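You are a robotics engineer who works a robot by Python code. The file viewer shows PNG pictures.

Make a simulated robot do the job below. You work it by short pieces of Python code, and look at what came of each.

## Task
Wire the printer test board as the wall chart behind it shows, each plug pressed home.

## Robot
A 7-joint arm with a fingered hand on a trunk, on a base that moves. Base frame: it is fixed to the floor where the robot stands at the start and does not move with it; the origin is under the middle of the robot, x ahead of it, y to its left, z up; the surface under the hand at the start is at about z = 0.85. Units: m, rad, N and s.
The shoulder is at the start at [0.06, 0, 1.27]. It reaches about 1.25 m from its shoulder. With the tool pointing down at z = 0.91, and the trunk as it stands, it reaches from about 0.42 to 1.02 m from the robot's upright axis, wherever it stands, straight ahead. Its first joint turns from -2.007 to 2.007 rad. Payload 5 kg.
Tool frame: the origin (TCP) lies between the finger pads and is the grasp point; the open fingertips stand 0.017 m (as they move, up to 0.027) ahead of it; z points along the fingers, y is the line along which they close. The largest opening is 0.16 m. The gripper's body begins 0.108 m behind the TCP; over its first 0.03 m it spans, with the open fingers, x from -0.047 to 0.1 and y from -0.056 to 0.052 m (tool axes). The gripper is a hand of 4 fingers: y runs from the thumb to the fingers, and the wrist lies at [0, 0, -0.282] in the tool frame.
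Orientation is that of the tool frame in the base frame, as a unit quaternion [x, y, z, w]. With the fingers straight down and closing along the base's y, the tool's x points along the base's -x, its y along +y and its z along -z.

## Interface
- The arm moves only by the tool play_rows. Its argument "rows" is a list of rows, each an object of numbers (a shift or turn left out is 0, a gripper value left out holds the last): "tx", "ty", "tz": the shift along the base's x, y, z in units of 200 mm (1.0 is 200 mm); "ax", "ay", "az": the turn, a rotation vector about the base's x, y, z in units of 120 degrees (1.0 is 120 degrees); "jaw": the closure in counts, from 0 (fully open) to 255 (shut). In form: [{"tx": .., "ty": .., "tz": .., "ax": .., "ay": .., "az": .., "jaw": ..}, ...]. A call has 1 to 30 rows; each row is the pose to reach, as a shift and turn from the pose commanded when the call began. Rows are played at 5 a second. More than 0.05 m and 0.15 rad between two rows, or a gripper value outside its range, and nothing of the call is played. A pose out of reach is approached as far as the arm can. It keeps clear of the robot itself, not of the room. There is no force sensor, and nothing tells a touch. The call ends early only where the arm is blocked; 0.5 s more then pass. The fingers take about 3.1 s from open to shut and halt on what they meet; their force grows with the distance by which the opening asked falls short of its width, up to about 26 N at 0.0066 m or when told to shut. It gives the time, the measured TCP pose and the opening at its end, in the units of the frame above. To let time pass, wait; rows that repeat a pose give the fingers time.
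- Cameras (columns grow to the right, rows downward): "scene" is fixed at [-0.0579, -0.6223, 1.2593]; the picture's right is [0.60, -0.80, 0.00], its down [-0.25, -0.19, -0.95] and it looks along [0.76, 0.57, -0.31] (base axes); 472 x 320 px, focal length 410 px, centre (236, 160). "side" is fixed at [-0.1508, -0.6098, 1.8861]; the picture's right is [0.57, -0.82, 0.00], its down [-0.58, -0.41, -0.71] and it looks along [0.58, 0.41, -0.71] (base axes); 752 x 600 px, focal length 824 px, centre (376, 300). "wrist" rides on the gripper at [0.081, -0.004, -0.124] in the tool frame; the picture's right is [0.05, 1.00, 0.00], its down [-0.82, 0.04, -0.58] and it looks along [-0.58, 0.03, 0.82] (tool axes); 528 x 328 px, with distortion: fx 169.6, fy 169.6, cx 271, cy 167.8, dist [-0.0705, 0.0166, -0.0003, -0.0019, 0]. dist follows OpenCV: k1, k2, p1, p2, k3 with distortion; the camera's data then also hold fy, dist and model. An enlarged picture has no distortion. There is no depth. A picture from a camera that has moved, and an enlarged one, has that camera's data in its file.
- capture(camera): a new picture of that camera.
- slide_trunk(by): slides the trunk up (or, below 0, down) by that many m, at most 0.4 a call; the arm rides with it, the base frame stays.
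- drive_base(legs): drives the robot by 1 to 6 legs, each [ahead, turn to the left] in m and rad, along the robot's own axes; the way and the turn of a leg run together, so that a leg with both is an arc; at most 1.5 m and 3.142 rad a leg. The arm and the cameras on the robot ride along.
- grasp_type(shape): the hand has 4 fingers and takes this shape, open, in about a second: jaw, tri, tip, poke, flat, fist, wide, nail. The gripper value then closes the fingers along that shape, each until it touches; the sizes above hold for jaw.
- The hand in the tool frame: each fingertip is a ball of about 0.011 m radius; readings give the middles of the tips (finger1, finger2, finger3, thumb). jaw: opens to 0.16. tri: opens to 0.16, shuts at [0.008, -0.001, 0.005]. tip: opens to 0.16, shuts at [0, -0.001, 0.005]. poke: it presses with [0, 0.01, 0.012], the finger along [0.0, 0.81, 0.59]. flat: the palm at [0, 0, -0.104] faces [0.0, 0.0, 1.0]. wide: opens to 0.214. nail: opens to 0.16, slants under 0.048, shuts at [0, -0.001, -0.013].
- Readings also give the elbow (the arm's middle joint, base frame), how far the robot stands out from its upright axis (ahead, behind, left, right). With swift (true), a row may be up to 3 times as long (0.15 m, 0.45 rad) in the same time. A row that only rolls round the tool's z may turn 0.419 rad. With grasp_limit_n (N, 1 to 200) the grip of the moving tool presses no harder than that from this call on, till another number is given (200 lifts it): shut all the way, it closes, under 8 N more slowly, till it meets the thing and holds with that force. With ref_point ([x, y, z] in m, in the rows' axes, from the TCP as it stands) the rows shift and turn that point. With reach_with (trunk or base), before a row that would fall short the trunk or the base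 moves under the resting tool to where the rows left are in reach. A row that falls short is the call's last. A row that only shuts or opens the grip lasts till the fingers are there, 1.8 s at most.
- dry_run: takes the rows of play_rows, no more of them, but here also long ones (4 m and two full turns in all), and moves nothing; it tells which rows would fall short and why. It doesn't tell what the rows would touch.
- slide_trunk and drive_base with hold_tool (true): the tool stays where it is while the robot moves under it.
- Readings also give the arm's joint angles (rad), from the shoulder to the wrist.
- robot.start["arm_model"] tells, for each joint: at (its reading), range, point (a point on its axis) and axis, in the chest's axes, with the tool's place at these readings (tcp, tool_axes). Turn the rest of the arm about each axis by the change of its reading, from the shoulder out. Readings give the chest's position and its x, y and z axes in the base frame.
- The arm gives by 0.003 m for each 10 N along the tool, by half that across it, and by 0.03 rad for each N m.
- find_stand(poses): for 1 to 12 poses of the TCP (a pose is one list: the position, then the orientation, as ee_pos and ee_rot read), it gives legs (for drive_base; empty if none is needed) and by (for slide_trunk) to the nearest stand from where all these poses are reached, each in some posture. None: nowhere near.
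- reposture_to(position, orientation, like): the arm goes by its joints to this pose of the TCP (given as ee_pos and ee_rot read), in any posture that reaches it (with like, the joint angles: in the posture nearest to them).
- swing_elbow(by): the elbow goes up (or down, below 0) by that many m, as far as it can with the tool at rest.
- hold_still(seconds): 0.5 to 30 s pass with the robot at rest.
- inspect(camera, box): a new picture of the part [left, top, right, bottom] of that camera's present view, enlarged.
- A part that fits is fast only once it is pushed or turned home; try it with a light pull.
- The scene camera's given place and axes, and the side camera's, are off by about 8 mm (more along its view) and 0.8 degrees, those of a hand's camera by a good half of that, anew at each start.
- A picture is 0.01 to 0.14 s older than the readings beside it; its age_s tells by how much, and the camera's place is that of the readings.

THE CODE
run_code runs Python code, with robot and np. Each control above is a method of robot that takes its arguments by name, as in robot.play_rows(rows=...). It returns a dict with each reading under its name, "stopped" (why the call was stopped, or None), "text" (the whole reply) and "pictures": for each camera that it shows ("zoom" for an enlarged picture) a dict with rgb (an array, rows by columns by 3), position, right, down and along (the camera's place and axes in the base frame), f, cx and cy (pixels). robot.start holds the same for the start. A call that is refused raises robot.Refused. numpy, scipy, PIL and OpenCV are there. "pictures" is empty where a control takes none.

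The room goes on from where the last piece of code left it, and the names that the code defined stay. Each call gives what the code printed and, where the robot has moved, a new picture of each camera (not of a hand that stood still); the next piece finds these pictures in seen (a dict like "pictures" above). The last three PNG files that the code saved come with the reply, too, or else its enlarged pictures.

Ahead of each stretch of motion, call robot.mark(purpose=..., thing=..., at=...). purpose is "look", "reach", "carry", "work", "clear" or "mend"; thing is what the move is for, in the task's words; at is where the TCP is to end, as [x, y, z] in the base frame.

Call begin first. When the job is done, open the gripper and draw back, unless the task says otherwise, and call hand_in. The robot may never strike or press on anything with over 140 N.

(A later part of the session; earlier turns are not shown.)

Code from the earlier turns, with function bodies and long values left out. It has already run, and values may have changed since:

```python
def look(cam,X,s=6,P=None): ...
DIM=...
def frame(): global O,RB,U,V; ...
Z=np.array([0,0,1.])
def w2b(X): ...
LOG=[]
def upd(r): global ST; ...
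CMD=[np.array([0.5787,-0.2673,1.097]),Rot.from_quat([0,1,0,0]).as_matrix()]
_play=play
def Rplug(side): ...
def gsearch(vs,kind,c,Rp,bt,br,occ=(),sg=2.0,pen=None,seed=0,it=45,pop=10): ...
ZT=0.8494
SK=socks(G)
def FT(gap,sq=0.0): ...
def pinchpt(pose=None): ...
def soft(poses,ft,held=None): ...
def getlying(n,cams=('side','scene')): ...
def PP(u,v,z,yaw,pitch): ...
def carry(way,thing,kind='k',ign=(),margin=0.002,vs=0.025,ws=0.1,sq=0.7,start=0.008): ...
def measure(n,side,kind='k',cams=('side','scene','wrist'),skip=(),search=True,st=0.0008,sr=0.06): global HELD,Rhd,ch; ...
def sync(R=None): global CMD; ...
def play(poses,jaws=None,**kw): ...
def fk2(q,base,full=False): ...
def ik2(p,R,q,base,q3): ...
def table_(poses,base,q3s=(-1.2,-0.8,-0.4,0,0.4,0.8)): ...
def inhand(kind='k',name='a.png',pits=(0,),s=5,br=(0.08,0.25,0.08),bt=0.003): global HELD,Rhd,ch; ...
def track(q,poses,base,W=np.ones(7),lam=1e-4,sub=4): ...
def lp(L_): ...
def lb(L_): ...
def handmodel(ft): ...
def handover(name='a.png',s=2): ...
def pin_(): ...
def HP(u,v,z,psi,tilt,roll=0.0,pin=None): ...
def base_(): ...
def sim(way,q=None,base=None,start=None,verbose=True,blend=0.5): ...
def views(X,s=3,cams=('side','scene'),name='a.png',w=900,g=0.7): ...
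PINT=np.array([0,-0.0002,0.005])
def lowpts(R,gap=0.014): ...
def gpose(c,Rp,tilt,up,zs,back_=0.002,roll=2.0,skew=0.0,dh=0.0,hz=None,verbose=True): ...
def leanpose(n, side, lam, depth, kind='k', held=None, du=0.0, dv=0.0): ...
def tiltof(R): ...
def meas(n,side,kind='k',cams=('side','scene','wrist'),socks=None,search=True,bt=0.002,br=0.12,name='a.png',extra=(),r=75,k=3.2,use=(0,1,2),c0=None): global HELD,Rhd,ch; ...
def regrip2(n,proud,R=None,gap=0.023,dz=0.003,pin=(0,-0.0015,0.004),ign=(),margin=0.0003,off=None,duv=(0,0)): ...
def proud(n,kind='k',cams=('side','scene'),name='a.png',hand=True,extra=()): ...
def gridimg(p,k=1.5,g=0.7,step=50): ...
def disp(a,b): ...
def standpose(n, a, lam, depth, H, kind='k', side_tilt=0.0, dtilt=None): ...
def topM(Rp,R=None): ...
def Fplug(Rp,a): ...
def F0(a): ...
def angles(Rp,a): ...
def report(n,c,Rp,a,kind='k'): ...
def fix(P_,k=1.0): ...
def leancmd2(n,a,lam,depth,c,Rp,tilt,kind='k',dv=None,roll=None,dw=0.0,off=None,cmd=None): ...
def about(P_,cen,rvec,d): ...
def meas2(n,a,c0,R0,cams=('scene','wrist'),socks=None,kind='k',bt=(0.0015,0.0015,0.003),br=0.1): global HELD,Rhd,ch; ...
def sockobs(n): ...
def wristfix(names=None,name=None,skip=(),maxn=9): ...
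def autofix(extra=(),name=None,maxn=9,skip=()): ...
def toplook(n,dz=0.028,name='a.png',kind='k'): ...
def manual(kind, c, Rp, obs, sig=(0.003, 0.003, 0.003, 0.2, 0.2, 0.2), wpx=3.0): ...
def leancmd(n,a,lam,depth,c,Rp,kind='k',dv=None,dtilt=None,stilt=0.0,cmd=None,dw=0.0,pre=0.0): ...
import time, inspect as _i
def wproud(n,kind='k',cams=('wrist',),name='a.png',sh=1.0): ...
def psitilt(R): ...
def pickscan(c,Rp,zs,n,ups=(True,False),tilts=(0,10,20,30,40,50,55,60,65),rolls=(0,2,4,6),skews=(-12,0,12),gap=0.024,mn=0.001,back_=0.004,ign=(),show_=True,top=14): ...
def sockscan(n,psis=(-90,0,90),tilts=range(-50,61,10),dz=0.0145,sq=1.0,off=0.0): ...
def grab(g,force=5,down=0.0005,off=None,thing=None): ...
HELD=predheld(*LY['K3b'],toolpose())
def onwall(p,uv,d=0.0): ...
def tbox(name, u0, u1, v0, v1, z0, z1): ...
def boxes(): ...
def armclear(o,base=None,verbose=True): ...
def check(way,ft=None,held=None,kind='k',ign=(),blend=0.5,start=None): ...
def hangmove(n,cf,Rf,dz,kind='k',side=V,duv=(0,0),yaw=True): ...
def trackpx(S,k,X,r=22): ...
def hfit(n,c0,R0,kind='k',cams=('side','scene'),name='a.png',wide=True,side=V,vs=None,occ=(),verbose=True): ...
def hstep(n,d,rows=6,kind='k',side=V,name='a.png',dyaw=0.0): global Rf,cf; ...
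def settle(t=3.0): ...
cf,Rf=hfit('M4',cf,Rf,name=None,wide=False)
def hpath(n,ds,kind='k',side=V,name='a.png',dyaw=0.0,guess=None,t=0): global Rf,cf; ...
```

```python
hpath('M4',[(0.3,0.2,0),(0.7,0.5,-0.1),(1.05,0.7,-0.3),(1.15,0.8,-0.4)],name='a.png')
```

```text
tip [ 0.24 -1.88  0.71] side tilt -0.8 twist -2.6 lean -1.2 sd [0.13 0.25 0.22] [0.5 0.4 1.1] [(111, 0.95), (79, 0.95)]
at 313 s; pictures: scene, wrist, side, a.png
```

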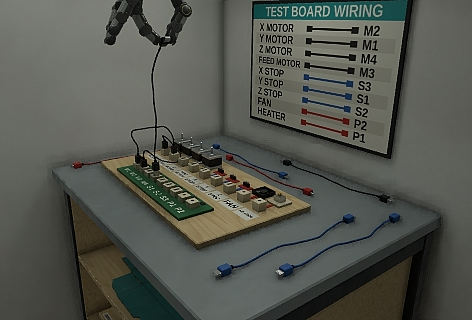

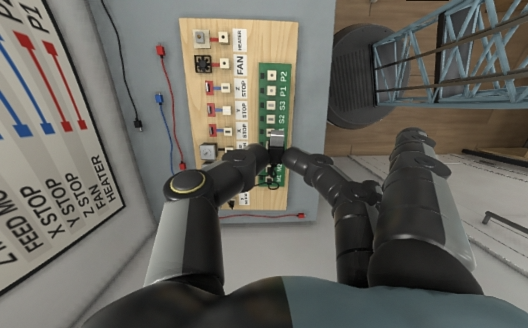

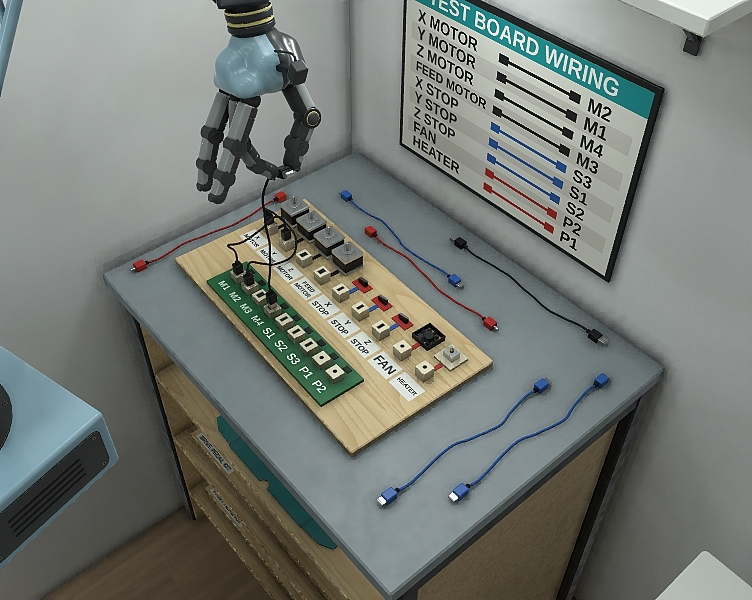

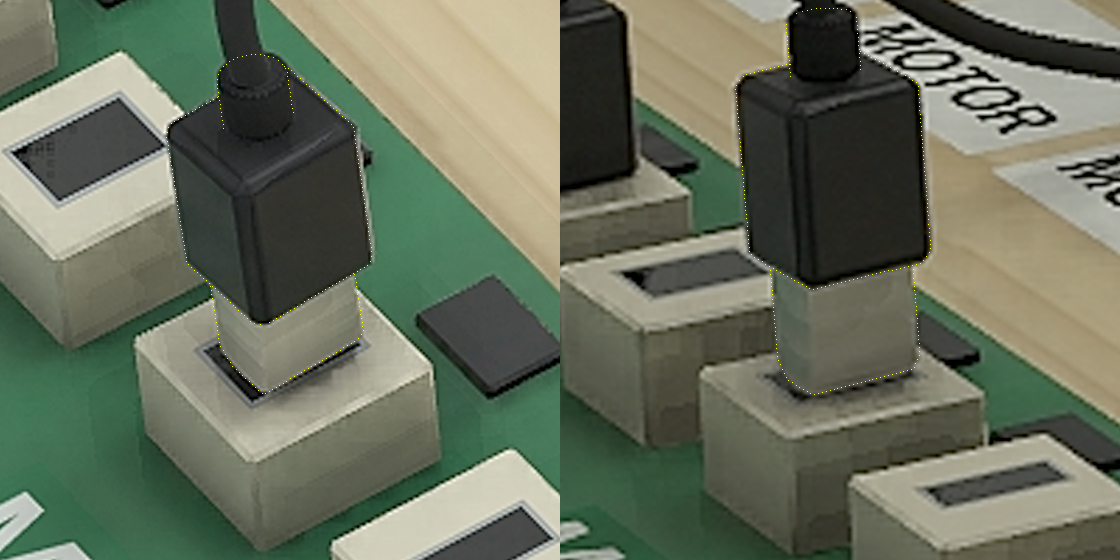

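```python
hpath('M4',[np.array((-3,6,0.2))*f for f in (0.1,0.3,0.55,0.78,0.93,1.0)],guess=(0,1,0))
```

```text
tip [0.15 0.43 0.57] side tilt -1.4 twist -2.2 lean -2.4 sd [0.14 0.27 0.24] [0.6 0.4 1.1] [(113, 0.96), (79, 0.97)]
at 315 s; pictures: scene, wrist, side, a.png
```

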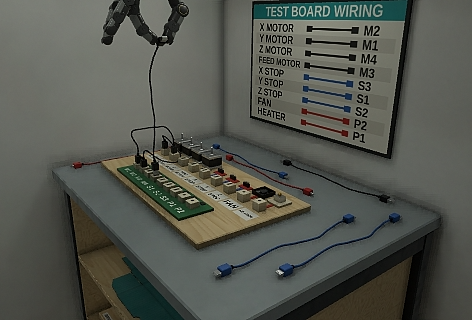

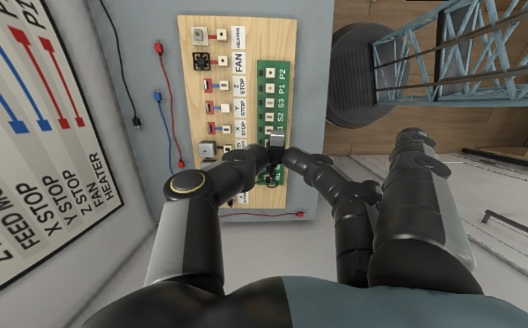

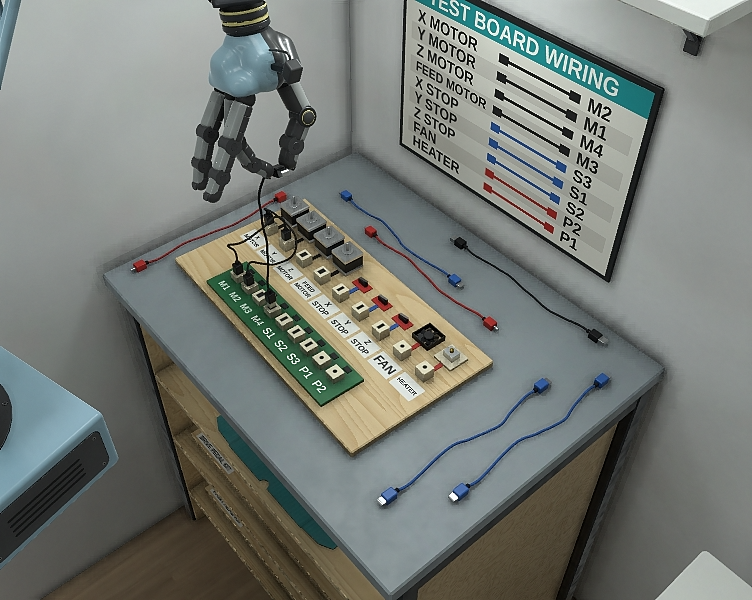

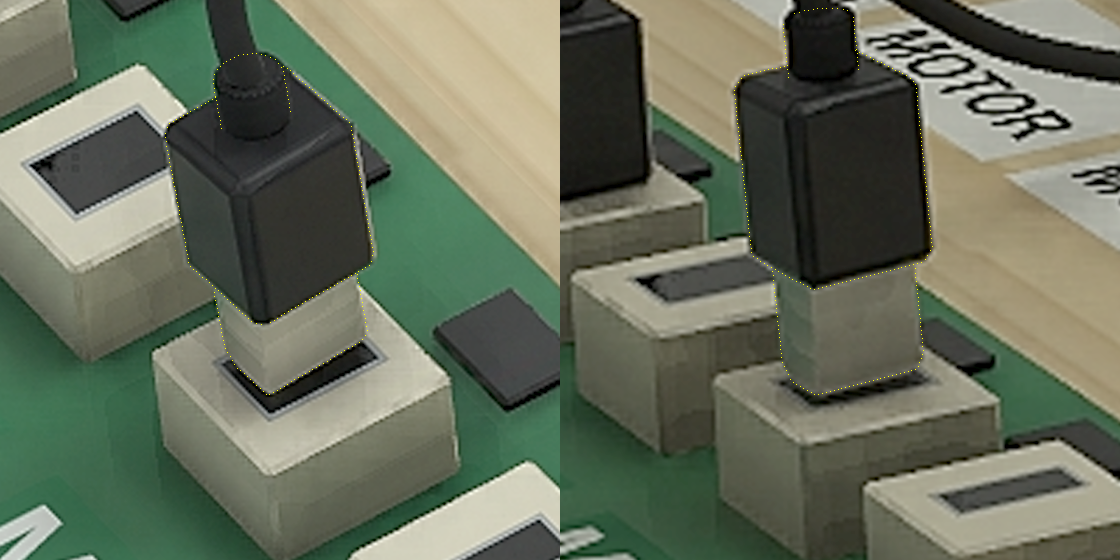

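```python
p0,R0=CMD[0].copy(),CMD[1].copy(); tip=cf+Rf[:,0]*0.0222
seq=[(0,-1.2,0),(-0.3,-3,0),(-1,-5.5,-0.8),(-1.5,-8.5,-1.8),(-2,-11.5,-2.5),(-2,-14,-2.8)]
play([about((p0,R0),tip,Z*np.radians(y),(V*v_+Z*z_)*1e-3) for v_,z_,y in seq]); time.sleep(3.6)
vs=[look(cm,cf-Z*0.012,6) for cm in ('side','scene')]
best=max([gsearch(vs,'k',cf-Z*dz,Rf,(0.002,0.002,0.003),0.1,[],it=14,pop=6) for dz in (0.002,0.008)],key=lambda x:x[2])
cf,Rf=hfit('M4',best[0],best[1],wide=False,vs=vs)
```

```text
tip [-0.32 -1.39 -0.32] side tilt -2.1 twist 0.9 lean 1.6 sd [0.26 0.44 0.39] [0.9 0.6 2. ] [(108, 0.39), (77, 0.31)]
at 316 s; pictures: scene, wrist, side, a.png
```

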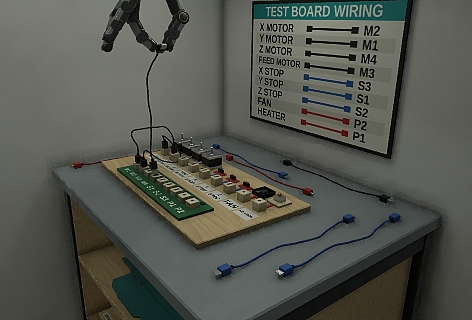

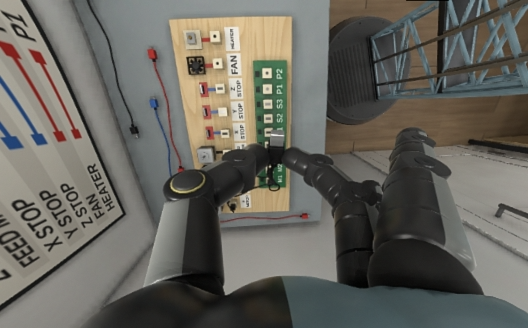

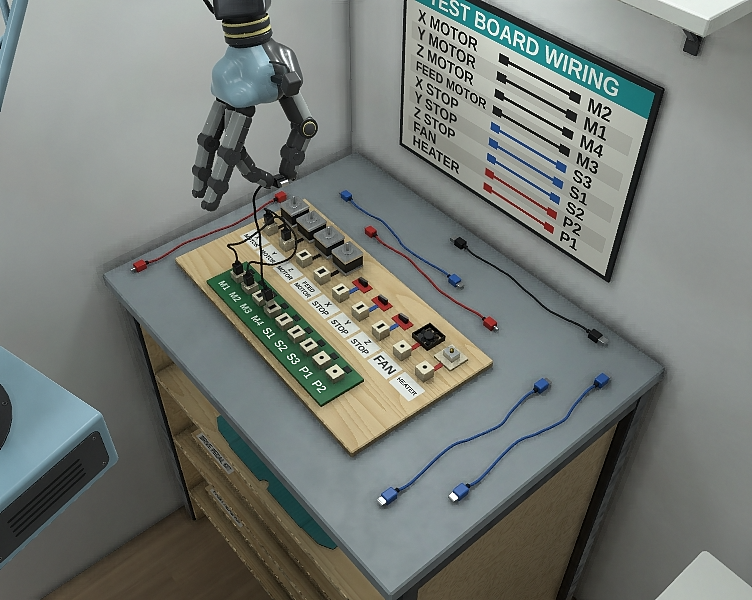

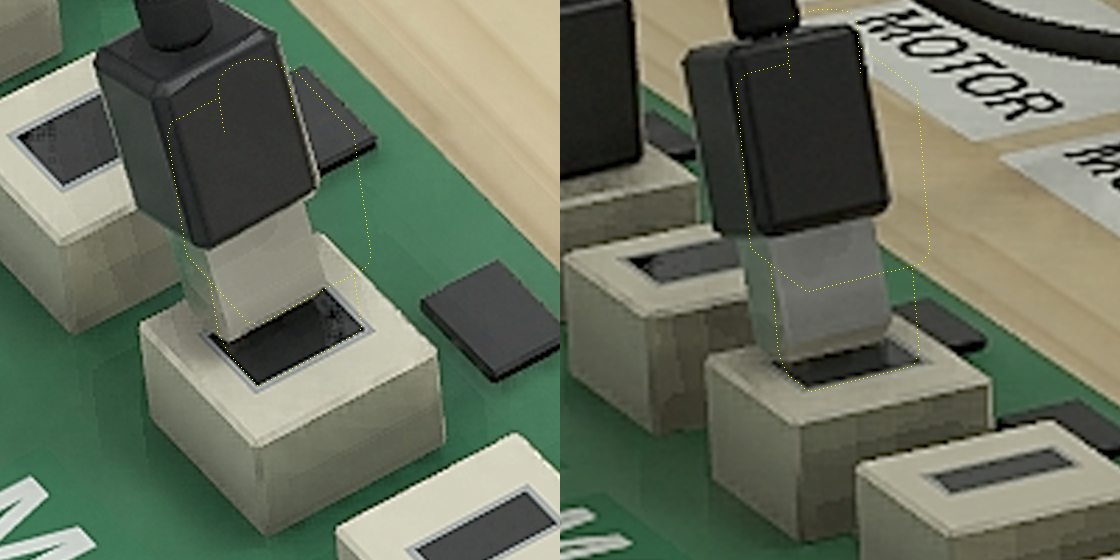

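```python
tip0=SK['M4']+V*0.002+Z*0.002; R_free=Rplug(V)
p0,R0=CMD[0].copy(),CMD[1].copy()
play([(p0+Z*0.0155*f-V*0.001*f,R0) for f in (0.15,0.4,0.62,0.78,0.88,0.95,1.0)])
def wait(k): _play([(CMD[0].copy(),CMD[1].copy())]*k); time.sleep(3.6)
time.sleep(3.6); cf,Rf=hfit('M4',tip0+Z*0.0222,R_free,name=None)
for k in (12,1,1):
    wait(k); print(ST['clock']); cf,Rf=hfit('M4',cf,Rf,name='a.png')
```

```text
tip [-0.57  1.93  2.28] side tilt -1.3 twist 0.6 lean -1.4 sd [0.15 0.29 0.26] [0.6 0.4 1.1] [(112, 0.88), (78, 0.96)]
320.6
  tip [-0.6   1.74  2.27] side tilt -1.4 twist 0.7 lean -1.3 sd [0.15 0.28 0.25] [0.6 0.4 1.1] [(112, 0.94), (78, 0.95)]
320.9
  tip [-0.62  1.74  2.26] side tilt -1.3 twist 0.7 lean -1.3 sd [0.15 0.28 0.25] [0.6 0.4 1.1] [(112, 0.95), (78, 0.94)]
321.2
  tip [-0.62  1.74  2.25] side tilt -1.3 twist 0.7 lean -1.3 sd [0.15 0.28 0.25] [0.6 0.4 1.1] [(112, 0.95), (78, 0.94)]
at 321 s; pictures: scene, wrist, side, a.png
```

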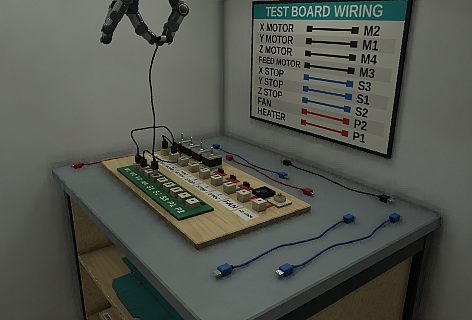

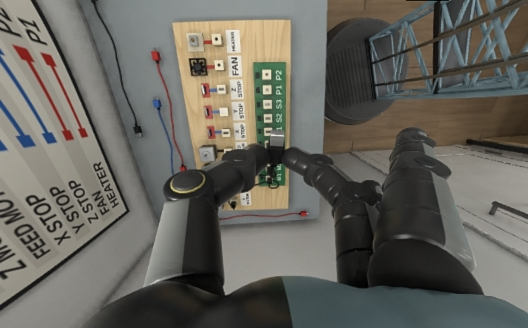

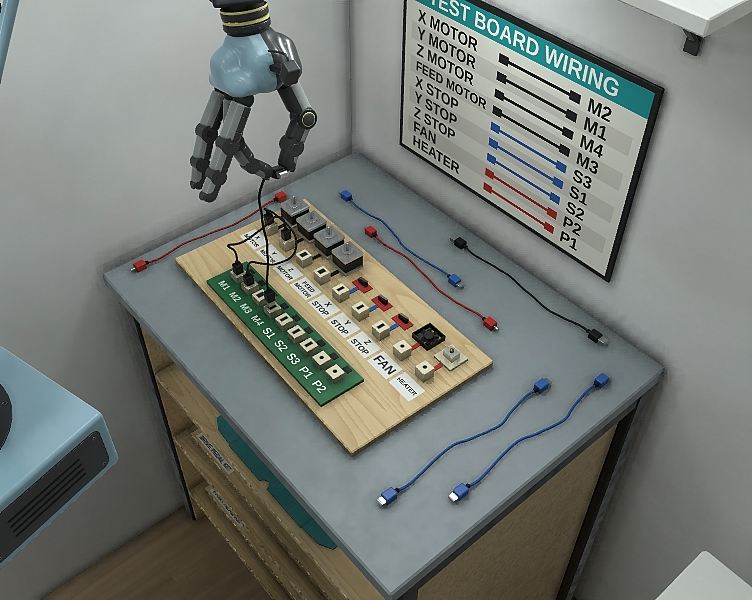

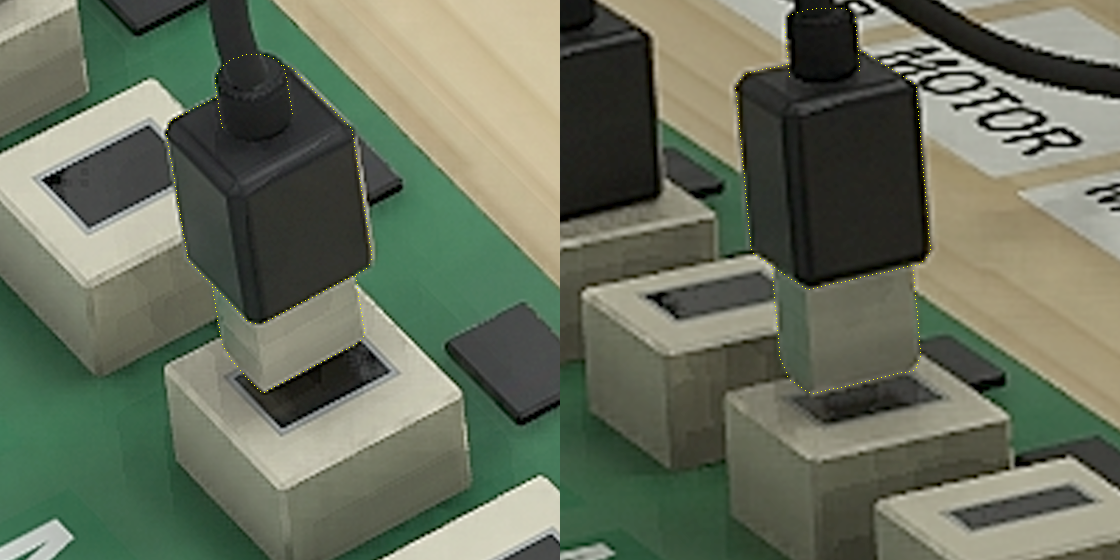

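```python
def tipoff(n,kind='k'): return (cf+Rf[:,0]*(0.010+DIM[kind][3])-SK[n])@RB*1e3
hpath('M4',[np.array((1.5,-2.0,-1.0))*f for f in (0.15,0.45,0.8,1.0)],guess=(0.6,-1.5,-1),name='a.png')
```

```text
tip [-0.63  1.74  2.24] side tilt -1.3 twist 0.6 lean -1.5 sd [0.15 0.28 0.25] [0.6 0.4 1.1] [(112, 0.89), (78, 0.95)]
at 323 s; pictures: scene, wrist, side, a.png
```

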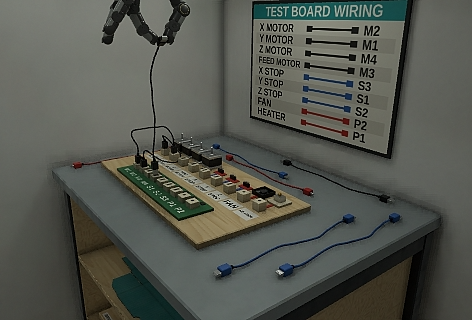

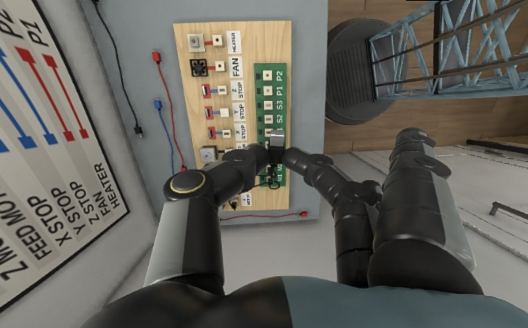

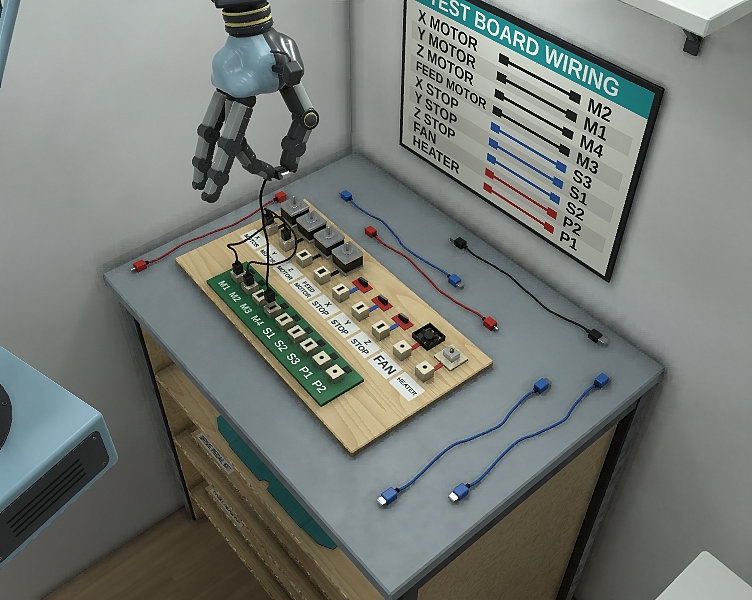

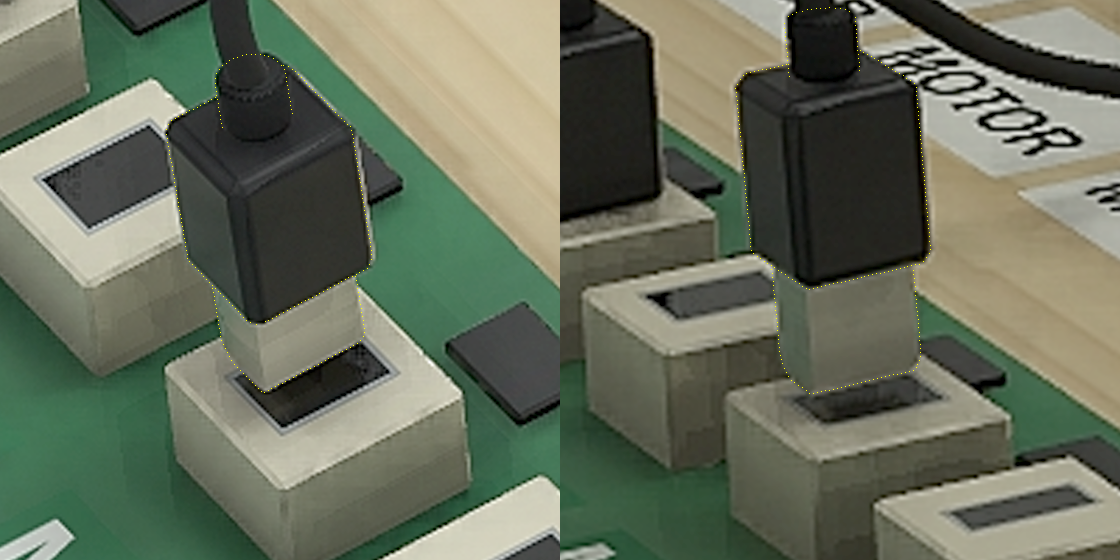

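```python
hpath('M4',[(0,0,-0.4),(0,-0.1,-0.8),(0,-0.2,-1.0),(0,-0.2,-1.0),(0,-0.2,-1.0)],guess=(0.6,-1,-1.3),name='a.png')
```

```text
tip [-0.24  0.19  0.64] side tilt -1.1 twist 0.7 lean -1.1 sd [0.14 0.27 0.24] [0.6 0.3 1. ] [(112, 0.95), (78, 0.99)]
at 324 s; pictures: scene, wrist, side, a.png
```

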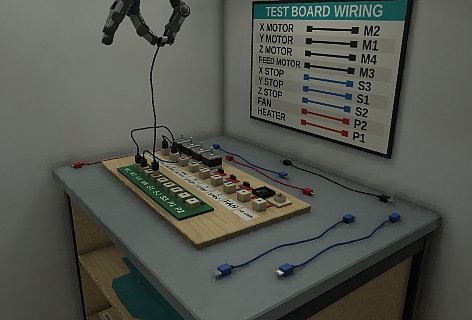

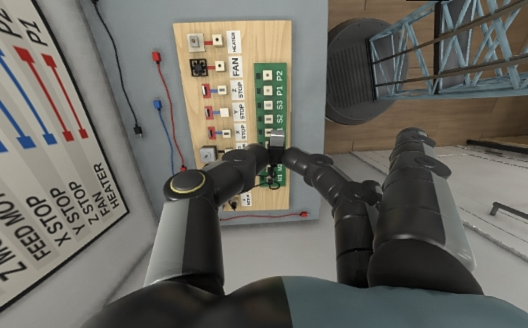

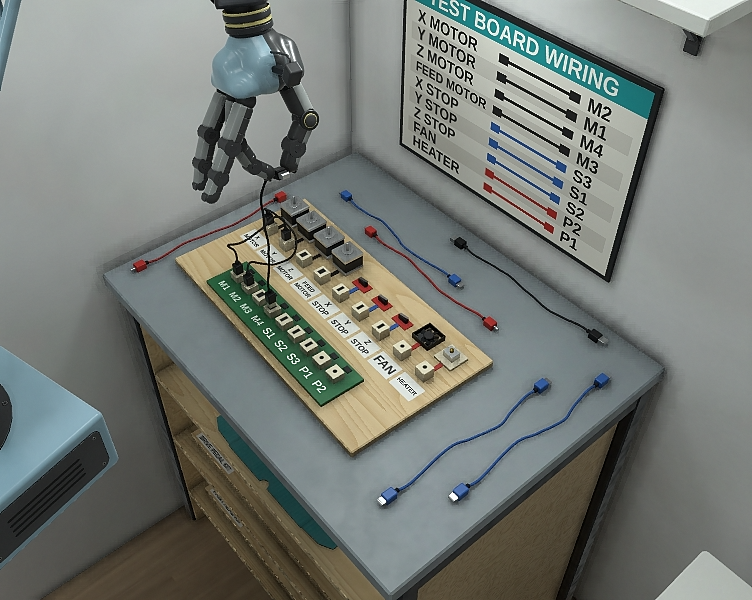

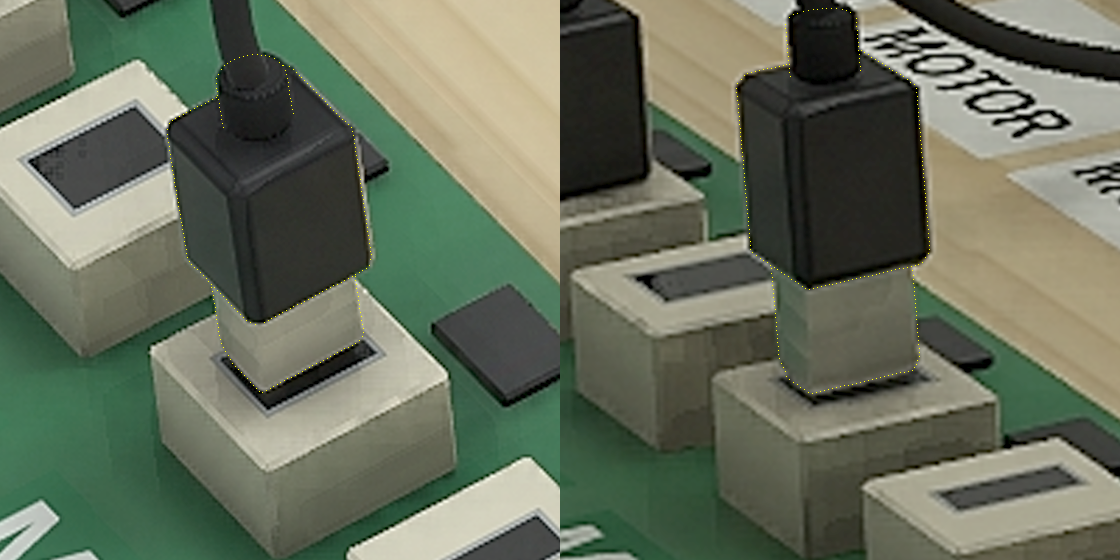

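```python
hpath('M4',[(0.2,0,-0.8),(0.35,0,-2),(0.4,0,-3.2),(0.4,0,-4)],guess=(0.2,0,-2),name='a.png')
```

```text
tip [ 0.4   0.06 -1.05] side tilt -0.8 twist 1.0 lean -2.8 sd [0.14 0.26 0.23] [0.6 0.4 1. ] [(111, 0.9), (78, 0.97)]
at 325 s; pictures: scene, wrist, side, a.png
```

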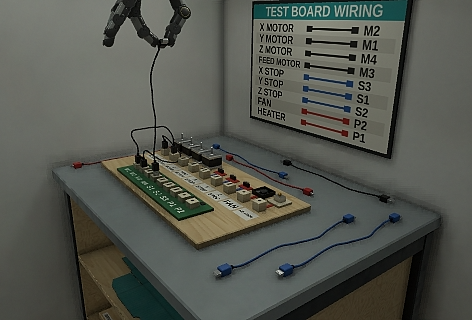

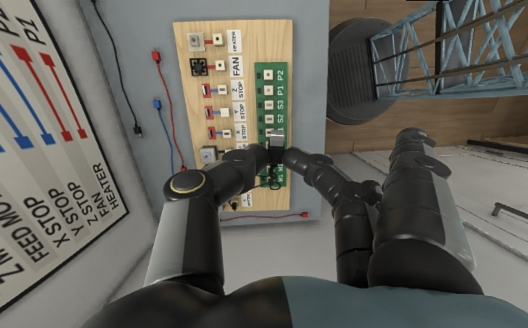

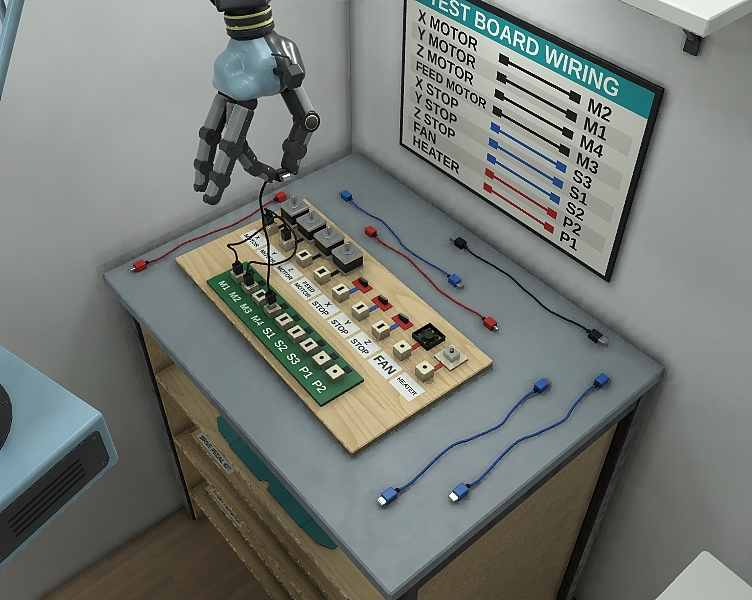

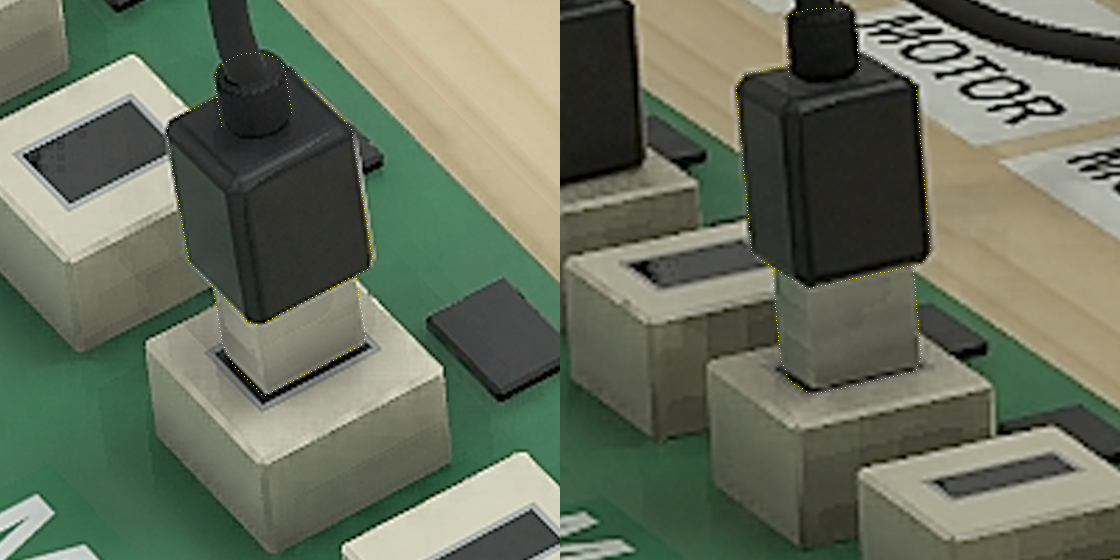

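```python
hpath('M4',[(-0.6,-0.8,0),(-1.5,-2,-0.2),(-2.3,-3.2,-0.6),(-2.6,-4,-1.2),(-2.6,-4.4,-1.8),(-2.6,-4.6,-2.4)],guess=(-0.2,0,-2.5),dyaw=0.6,name='a.png')
```

```text
tip [ 0.42  0.06 -1.07] side tilt -2.2 twist 1.2 lean -3.3 sd [0.14 0.27 0.23] [0.6 0.4 1. ] [(110, 0.92), (78, 0.97)]
at 327 s; pictures: scene, wrist, side, a.png
```

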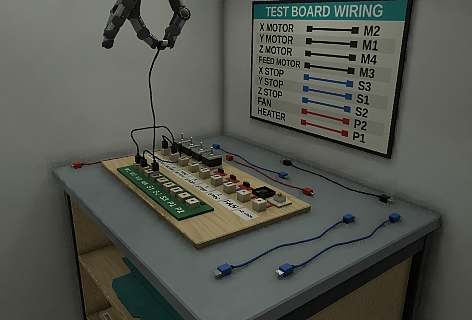

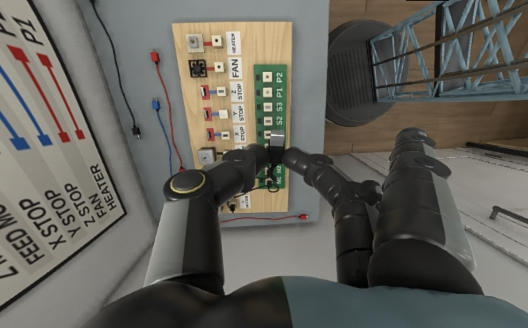

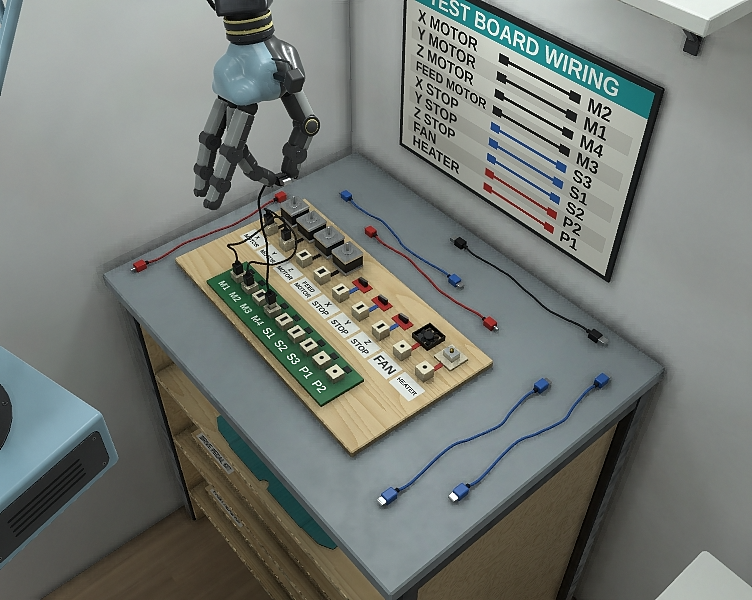

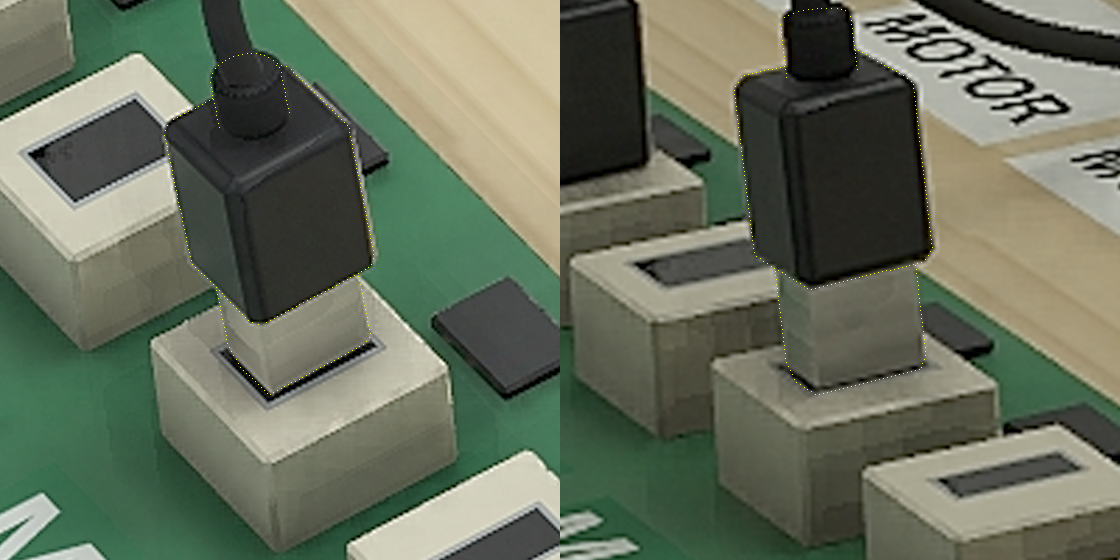

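```python
hpath('M4',[(0.5,1.6,0.3),(1.2,3.8,1.2),(1.7,5.4,2.4),(1.8,5.6,3.6),(1.8,5.0,4.8),(1.8,4.6,5.6),(1.8,4.6,5.6),(1.8,4.6,5.6)],guess=(-0.3,0,0.5),dyaw=0.3,name='a.png')
```

```text
tip [ 0.07 -1.74 -0.34] side tilt -0.1 twist -0.8 lean -3.5 sd [0.14 0.27 0.24] [0.6 0.4 1.2] [(116, 0.85), (81, 0.95)]
at 329 s; pictures: scene, wrist, side, a.png
```

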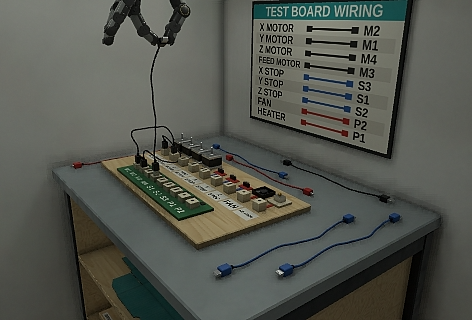

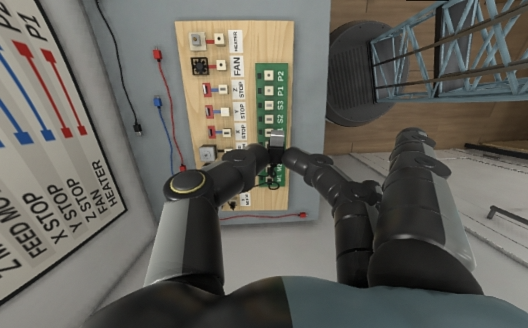

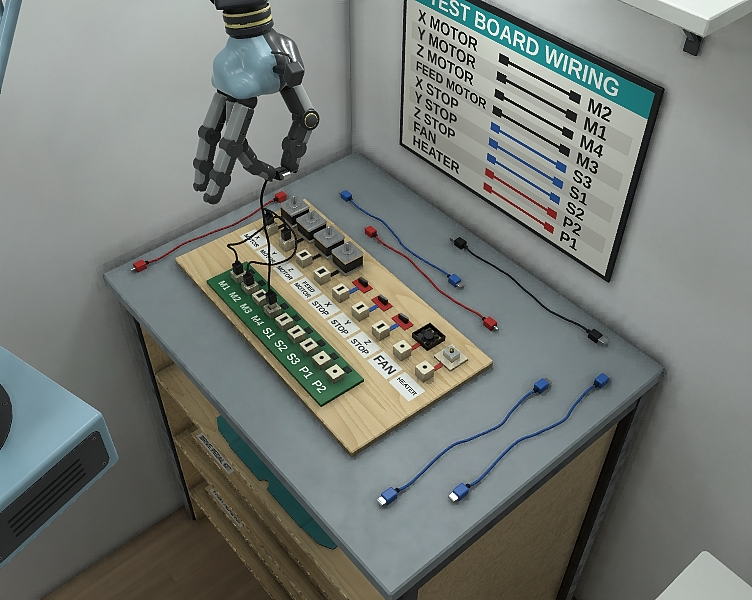

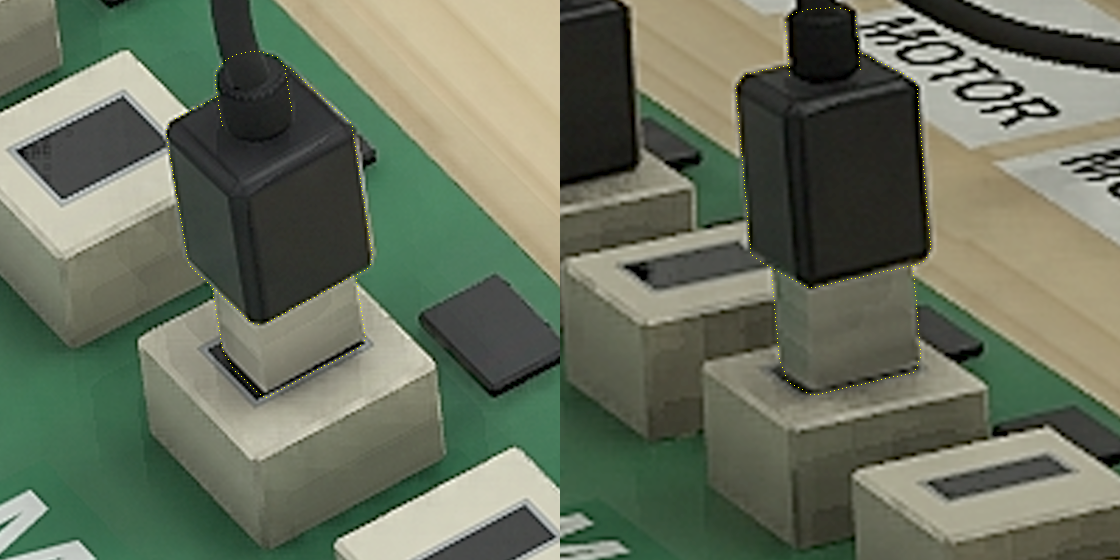

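```python
for L in LOG[-9:]:
    p,R=fk2(L['joint angles'],base_()); c_=L['cmd']; o_=SK['M4']+Z*0.33-V*0.06
    print('cmd',((c_[0]-o_)@RB*1e3).round(1),'fk',((p-o_)@RB*1e3).round(1),np.round(psitilt(R),2),np.round(psitilt(c_[1]),2))
hpath('M4',[(0,0.8,0.5),(0,1.5,0.6),(0,1.5,0.2),(0,1.2,-0.6),(0,0.8,-1.6),(0,0.4,-2.8),(0,0,-4)],guess=(0,1,-2),name='a.png')
```

```text
cmd [-2.9 -2.   0.1] fk [-1.8 -2.1  1.5] [-94.5   14.26   0.79] [-94.52  14.     1.  ]
cmd [-2.9 -2.   0.1] fk [-1.7 -2.2  1.5] [-94.46  14.29   0.76] [-94.52  14.     1.  ]
cmd [-2.9 -2.   0.1] fk [-1.7 -2.2  1.5] [-94.46  14.29   0.76] [-94.52  14.     1.  ]
cmd [-2.9 -2.   0.1] fk [-1.7 -2.2  1.5] [-94.46  14.29   0.76] [-94.52  14.     1.  ]
cmd [-1.4 -4.  -0.9] fk [ 0.2 -4.9  0.9] [-94.59  14.29   0.83] [-94.52  14.     1.  ]
cmd [-1.4 -4.2 -1.9] fk [-0.7 -4.2 -0.8] [-94.47  14.34   0.88] [-94.52  14.     1.  ]
cmd [-1.  -4.2 -5.9] fk [ 2.  -4.6 -4.1] [-94.55  14.38   0.84] [-94.52  14.     1.  ]
cmd [-2.9 -8.8 -8.3] fk [-1.9 -9.6 -7.5] [-93.93  14.41   0.86] [-93.92  14.     1.  ]
cmd [-0.8 -4.2 -2.7] fk [ 1.  -4.6 -1.1] [-93.51  14.34   0.81] [-93.62  14.     1.  ]
  tip [ 0.31  0.1  -1.09] side tilt -1.3 twist -0.2 lean -3.6 sd [0.14 0.26 0.22] [0.6 0.4 1.1] [(109, 0.9), (81, 0.98)]
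at 331 s; pictures: scene, wrist, side, a.png
```

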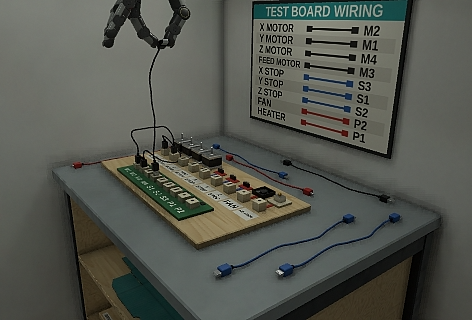

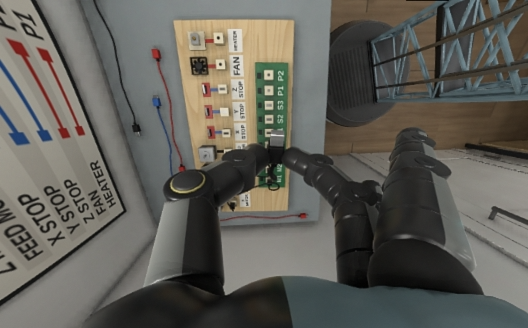

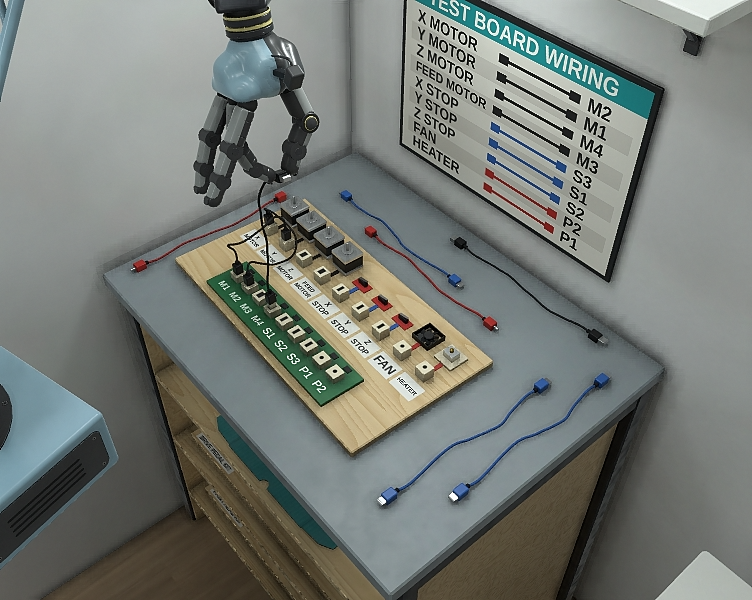

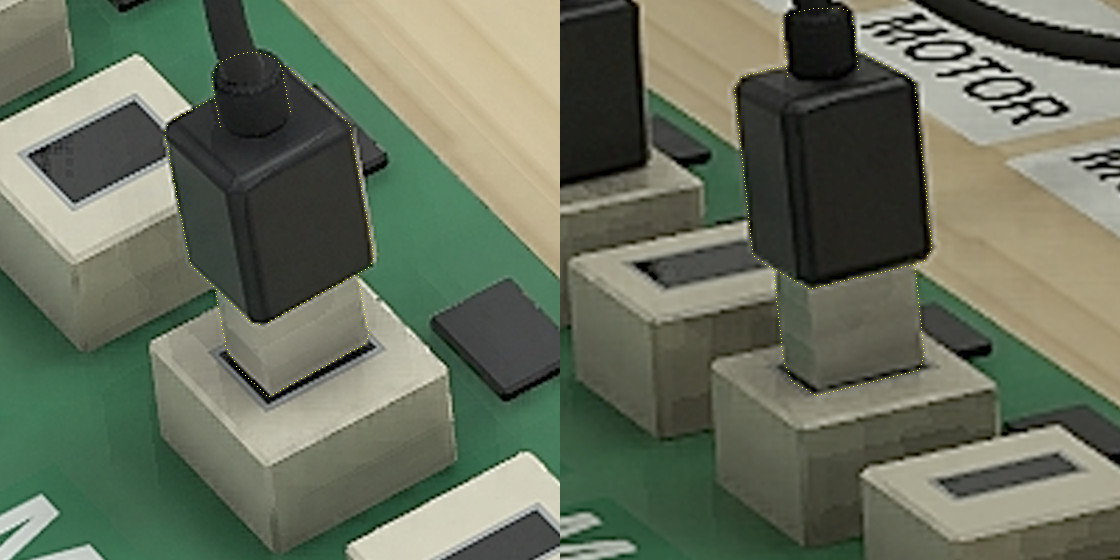

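```python
p0,R0=CMD[0].copy(),CMD[1].copy(); print(w2b(pinchpt()))
UL=-0.128
wa=[(p0+Z*0.03,R0),HP(-0.09,0.04,1.25,-92,14,1,PINT),HP(UL,0.175,1.225,-90,14,1,PINT),HP(UL,0.175,1.185,-90,14,1,PINT)]
def layway(u,vt,tl=10):
    return [HP(u,vt-0.075,ZT+0.312,-90,14,1,PINT),HP(u,vt-0.17,ZT+0.25,-90,14,1,PINT),HP(u,vt-0.265,ZT+0.15,-90,14,1,PINT),HP(u,vt-0.32,ZT+0.06,-90,12,1,PINT),HP(u,vt-0.336,ZT+0.025,-90,tl,1,PINT),HP(u,vt-0.338,ZT+0.0165,-90,tl,1,PINT)]
for tl in (0,8,14): o=sim(wa+layway(UL,0.235,tl))
print(check(wa+layway(UL,0.235,8),FT(0.010,0.7),held=HELD,ign=[('HELD','table')]))
```

```text
[-0.0017 -0.0294  1.204 ]
  sim end [-0.3   0.97 -0.31  2.34  2.    0.29  1.54] err 0.0001 margin j5 0.14 maxstep 0.19 elbow Vt 0.02..0.22
  sim end [-0.31  0.96 -0.24  2.3   1.91  0.08  1.69] err 0.0001 margin j5 0.14 maxstep 0.14 elbow Vt 0.02..0.22
  sim end [-0.24  0.95 -0.1   2.27  1.92 -0.13  1.7 ] err 0.0000 margin j5 0.14 maxstep 0.06 elbow Vt 0.02..0.20
  clearance mm: fingernail/table 1.5@123, thumbnail/table 2.0@123, thumb/table 5.0@123, finger/table 5.5@123, fingerDIP/table 17.7@123, fingermid/table 20.7@123 of 124
  cables: []
  sim end [-0.31  0.96 -0.24  2.3   1.91  0.08  1.69] err 0.0001 margin j5 0.14 maxstep 0.14 elbow Vt 0.02..0.22
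  arm clearance mm: wristj/leftwall 39@14, wristj/shelf 102@0, wristj/board 232@37 of 38
  dry 19 rows: every row is in reach
(0.0015, 0.0387, True)
at 331 s; pictures: scene, wrist, side
```

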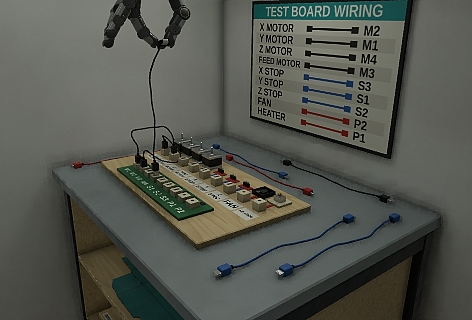

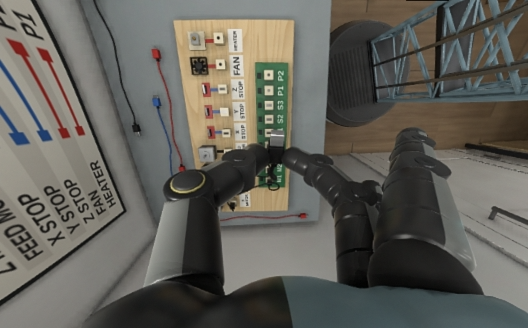

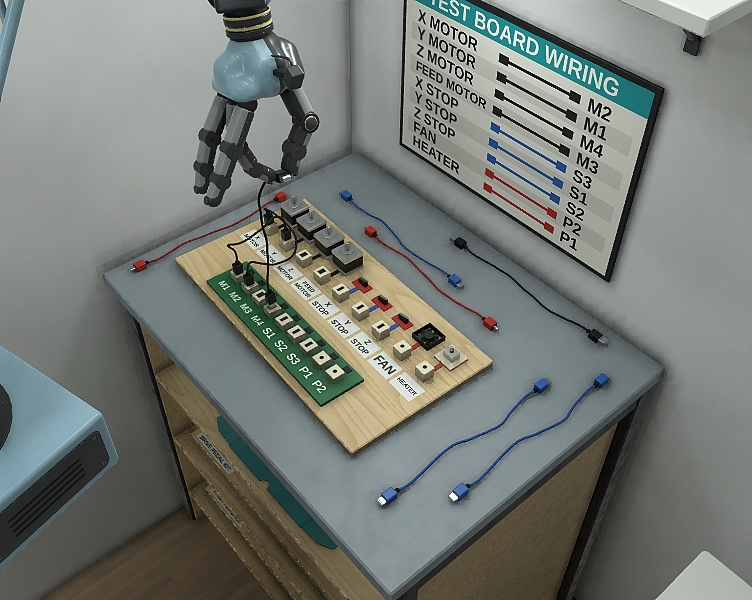

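```python
hpath('M4',[(-0.3,0.2,1.0),(-0.7,0.5,2.2),(-0.9,0.8,3.3),(-0.9,0.9,4.1),(-0.9,0.9,4.3),(-0.9,0.9,4.3),(-0.9,0.9,4.3)],guess=(-0.3,0,0.6),name='a.png')
```

```text
tip [-0.55 -1.75 -0.25] side tilt 0.1 twist -0.5 lean -4.2 sd [0.15 0.29 0.24] [0.6 0.4 1.2] [(113, 0.83), (83, 0.95)]
at 333 s; pictures: scene, wrist, side, a.png
```

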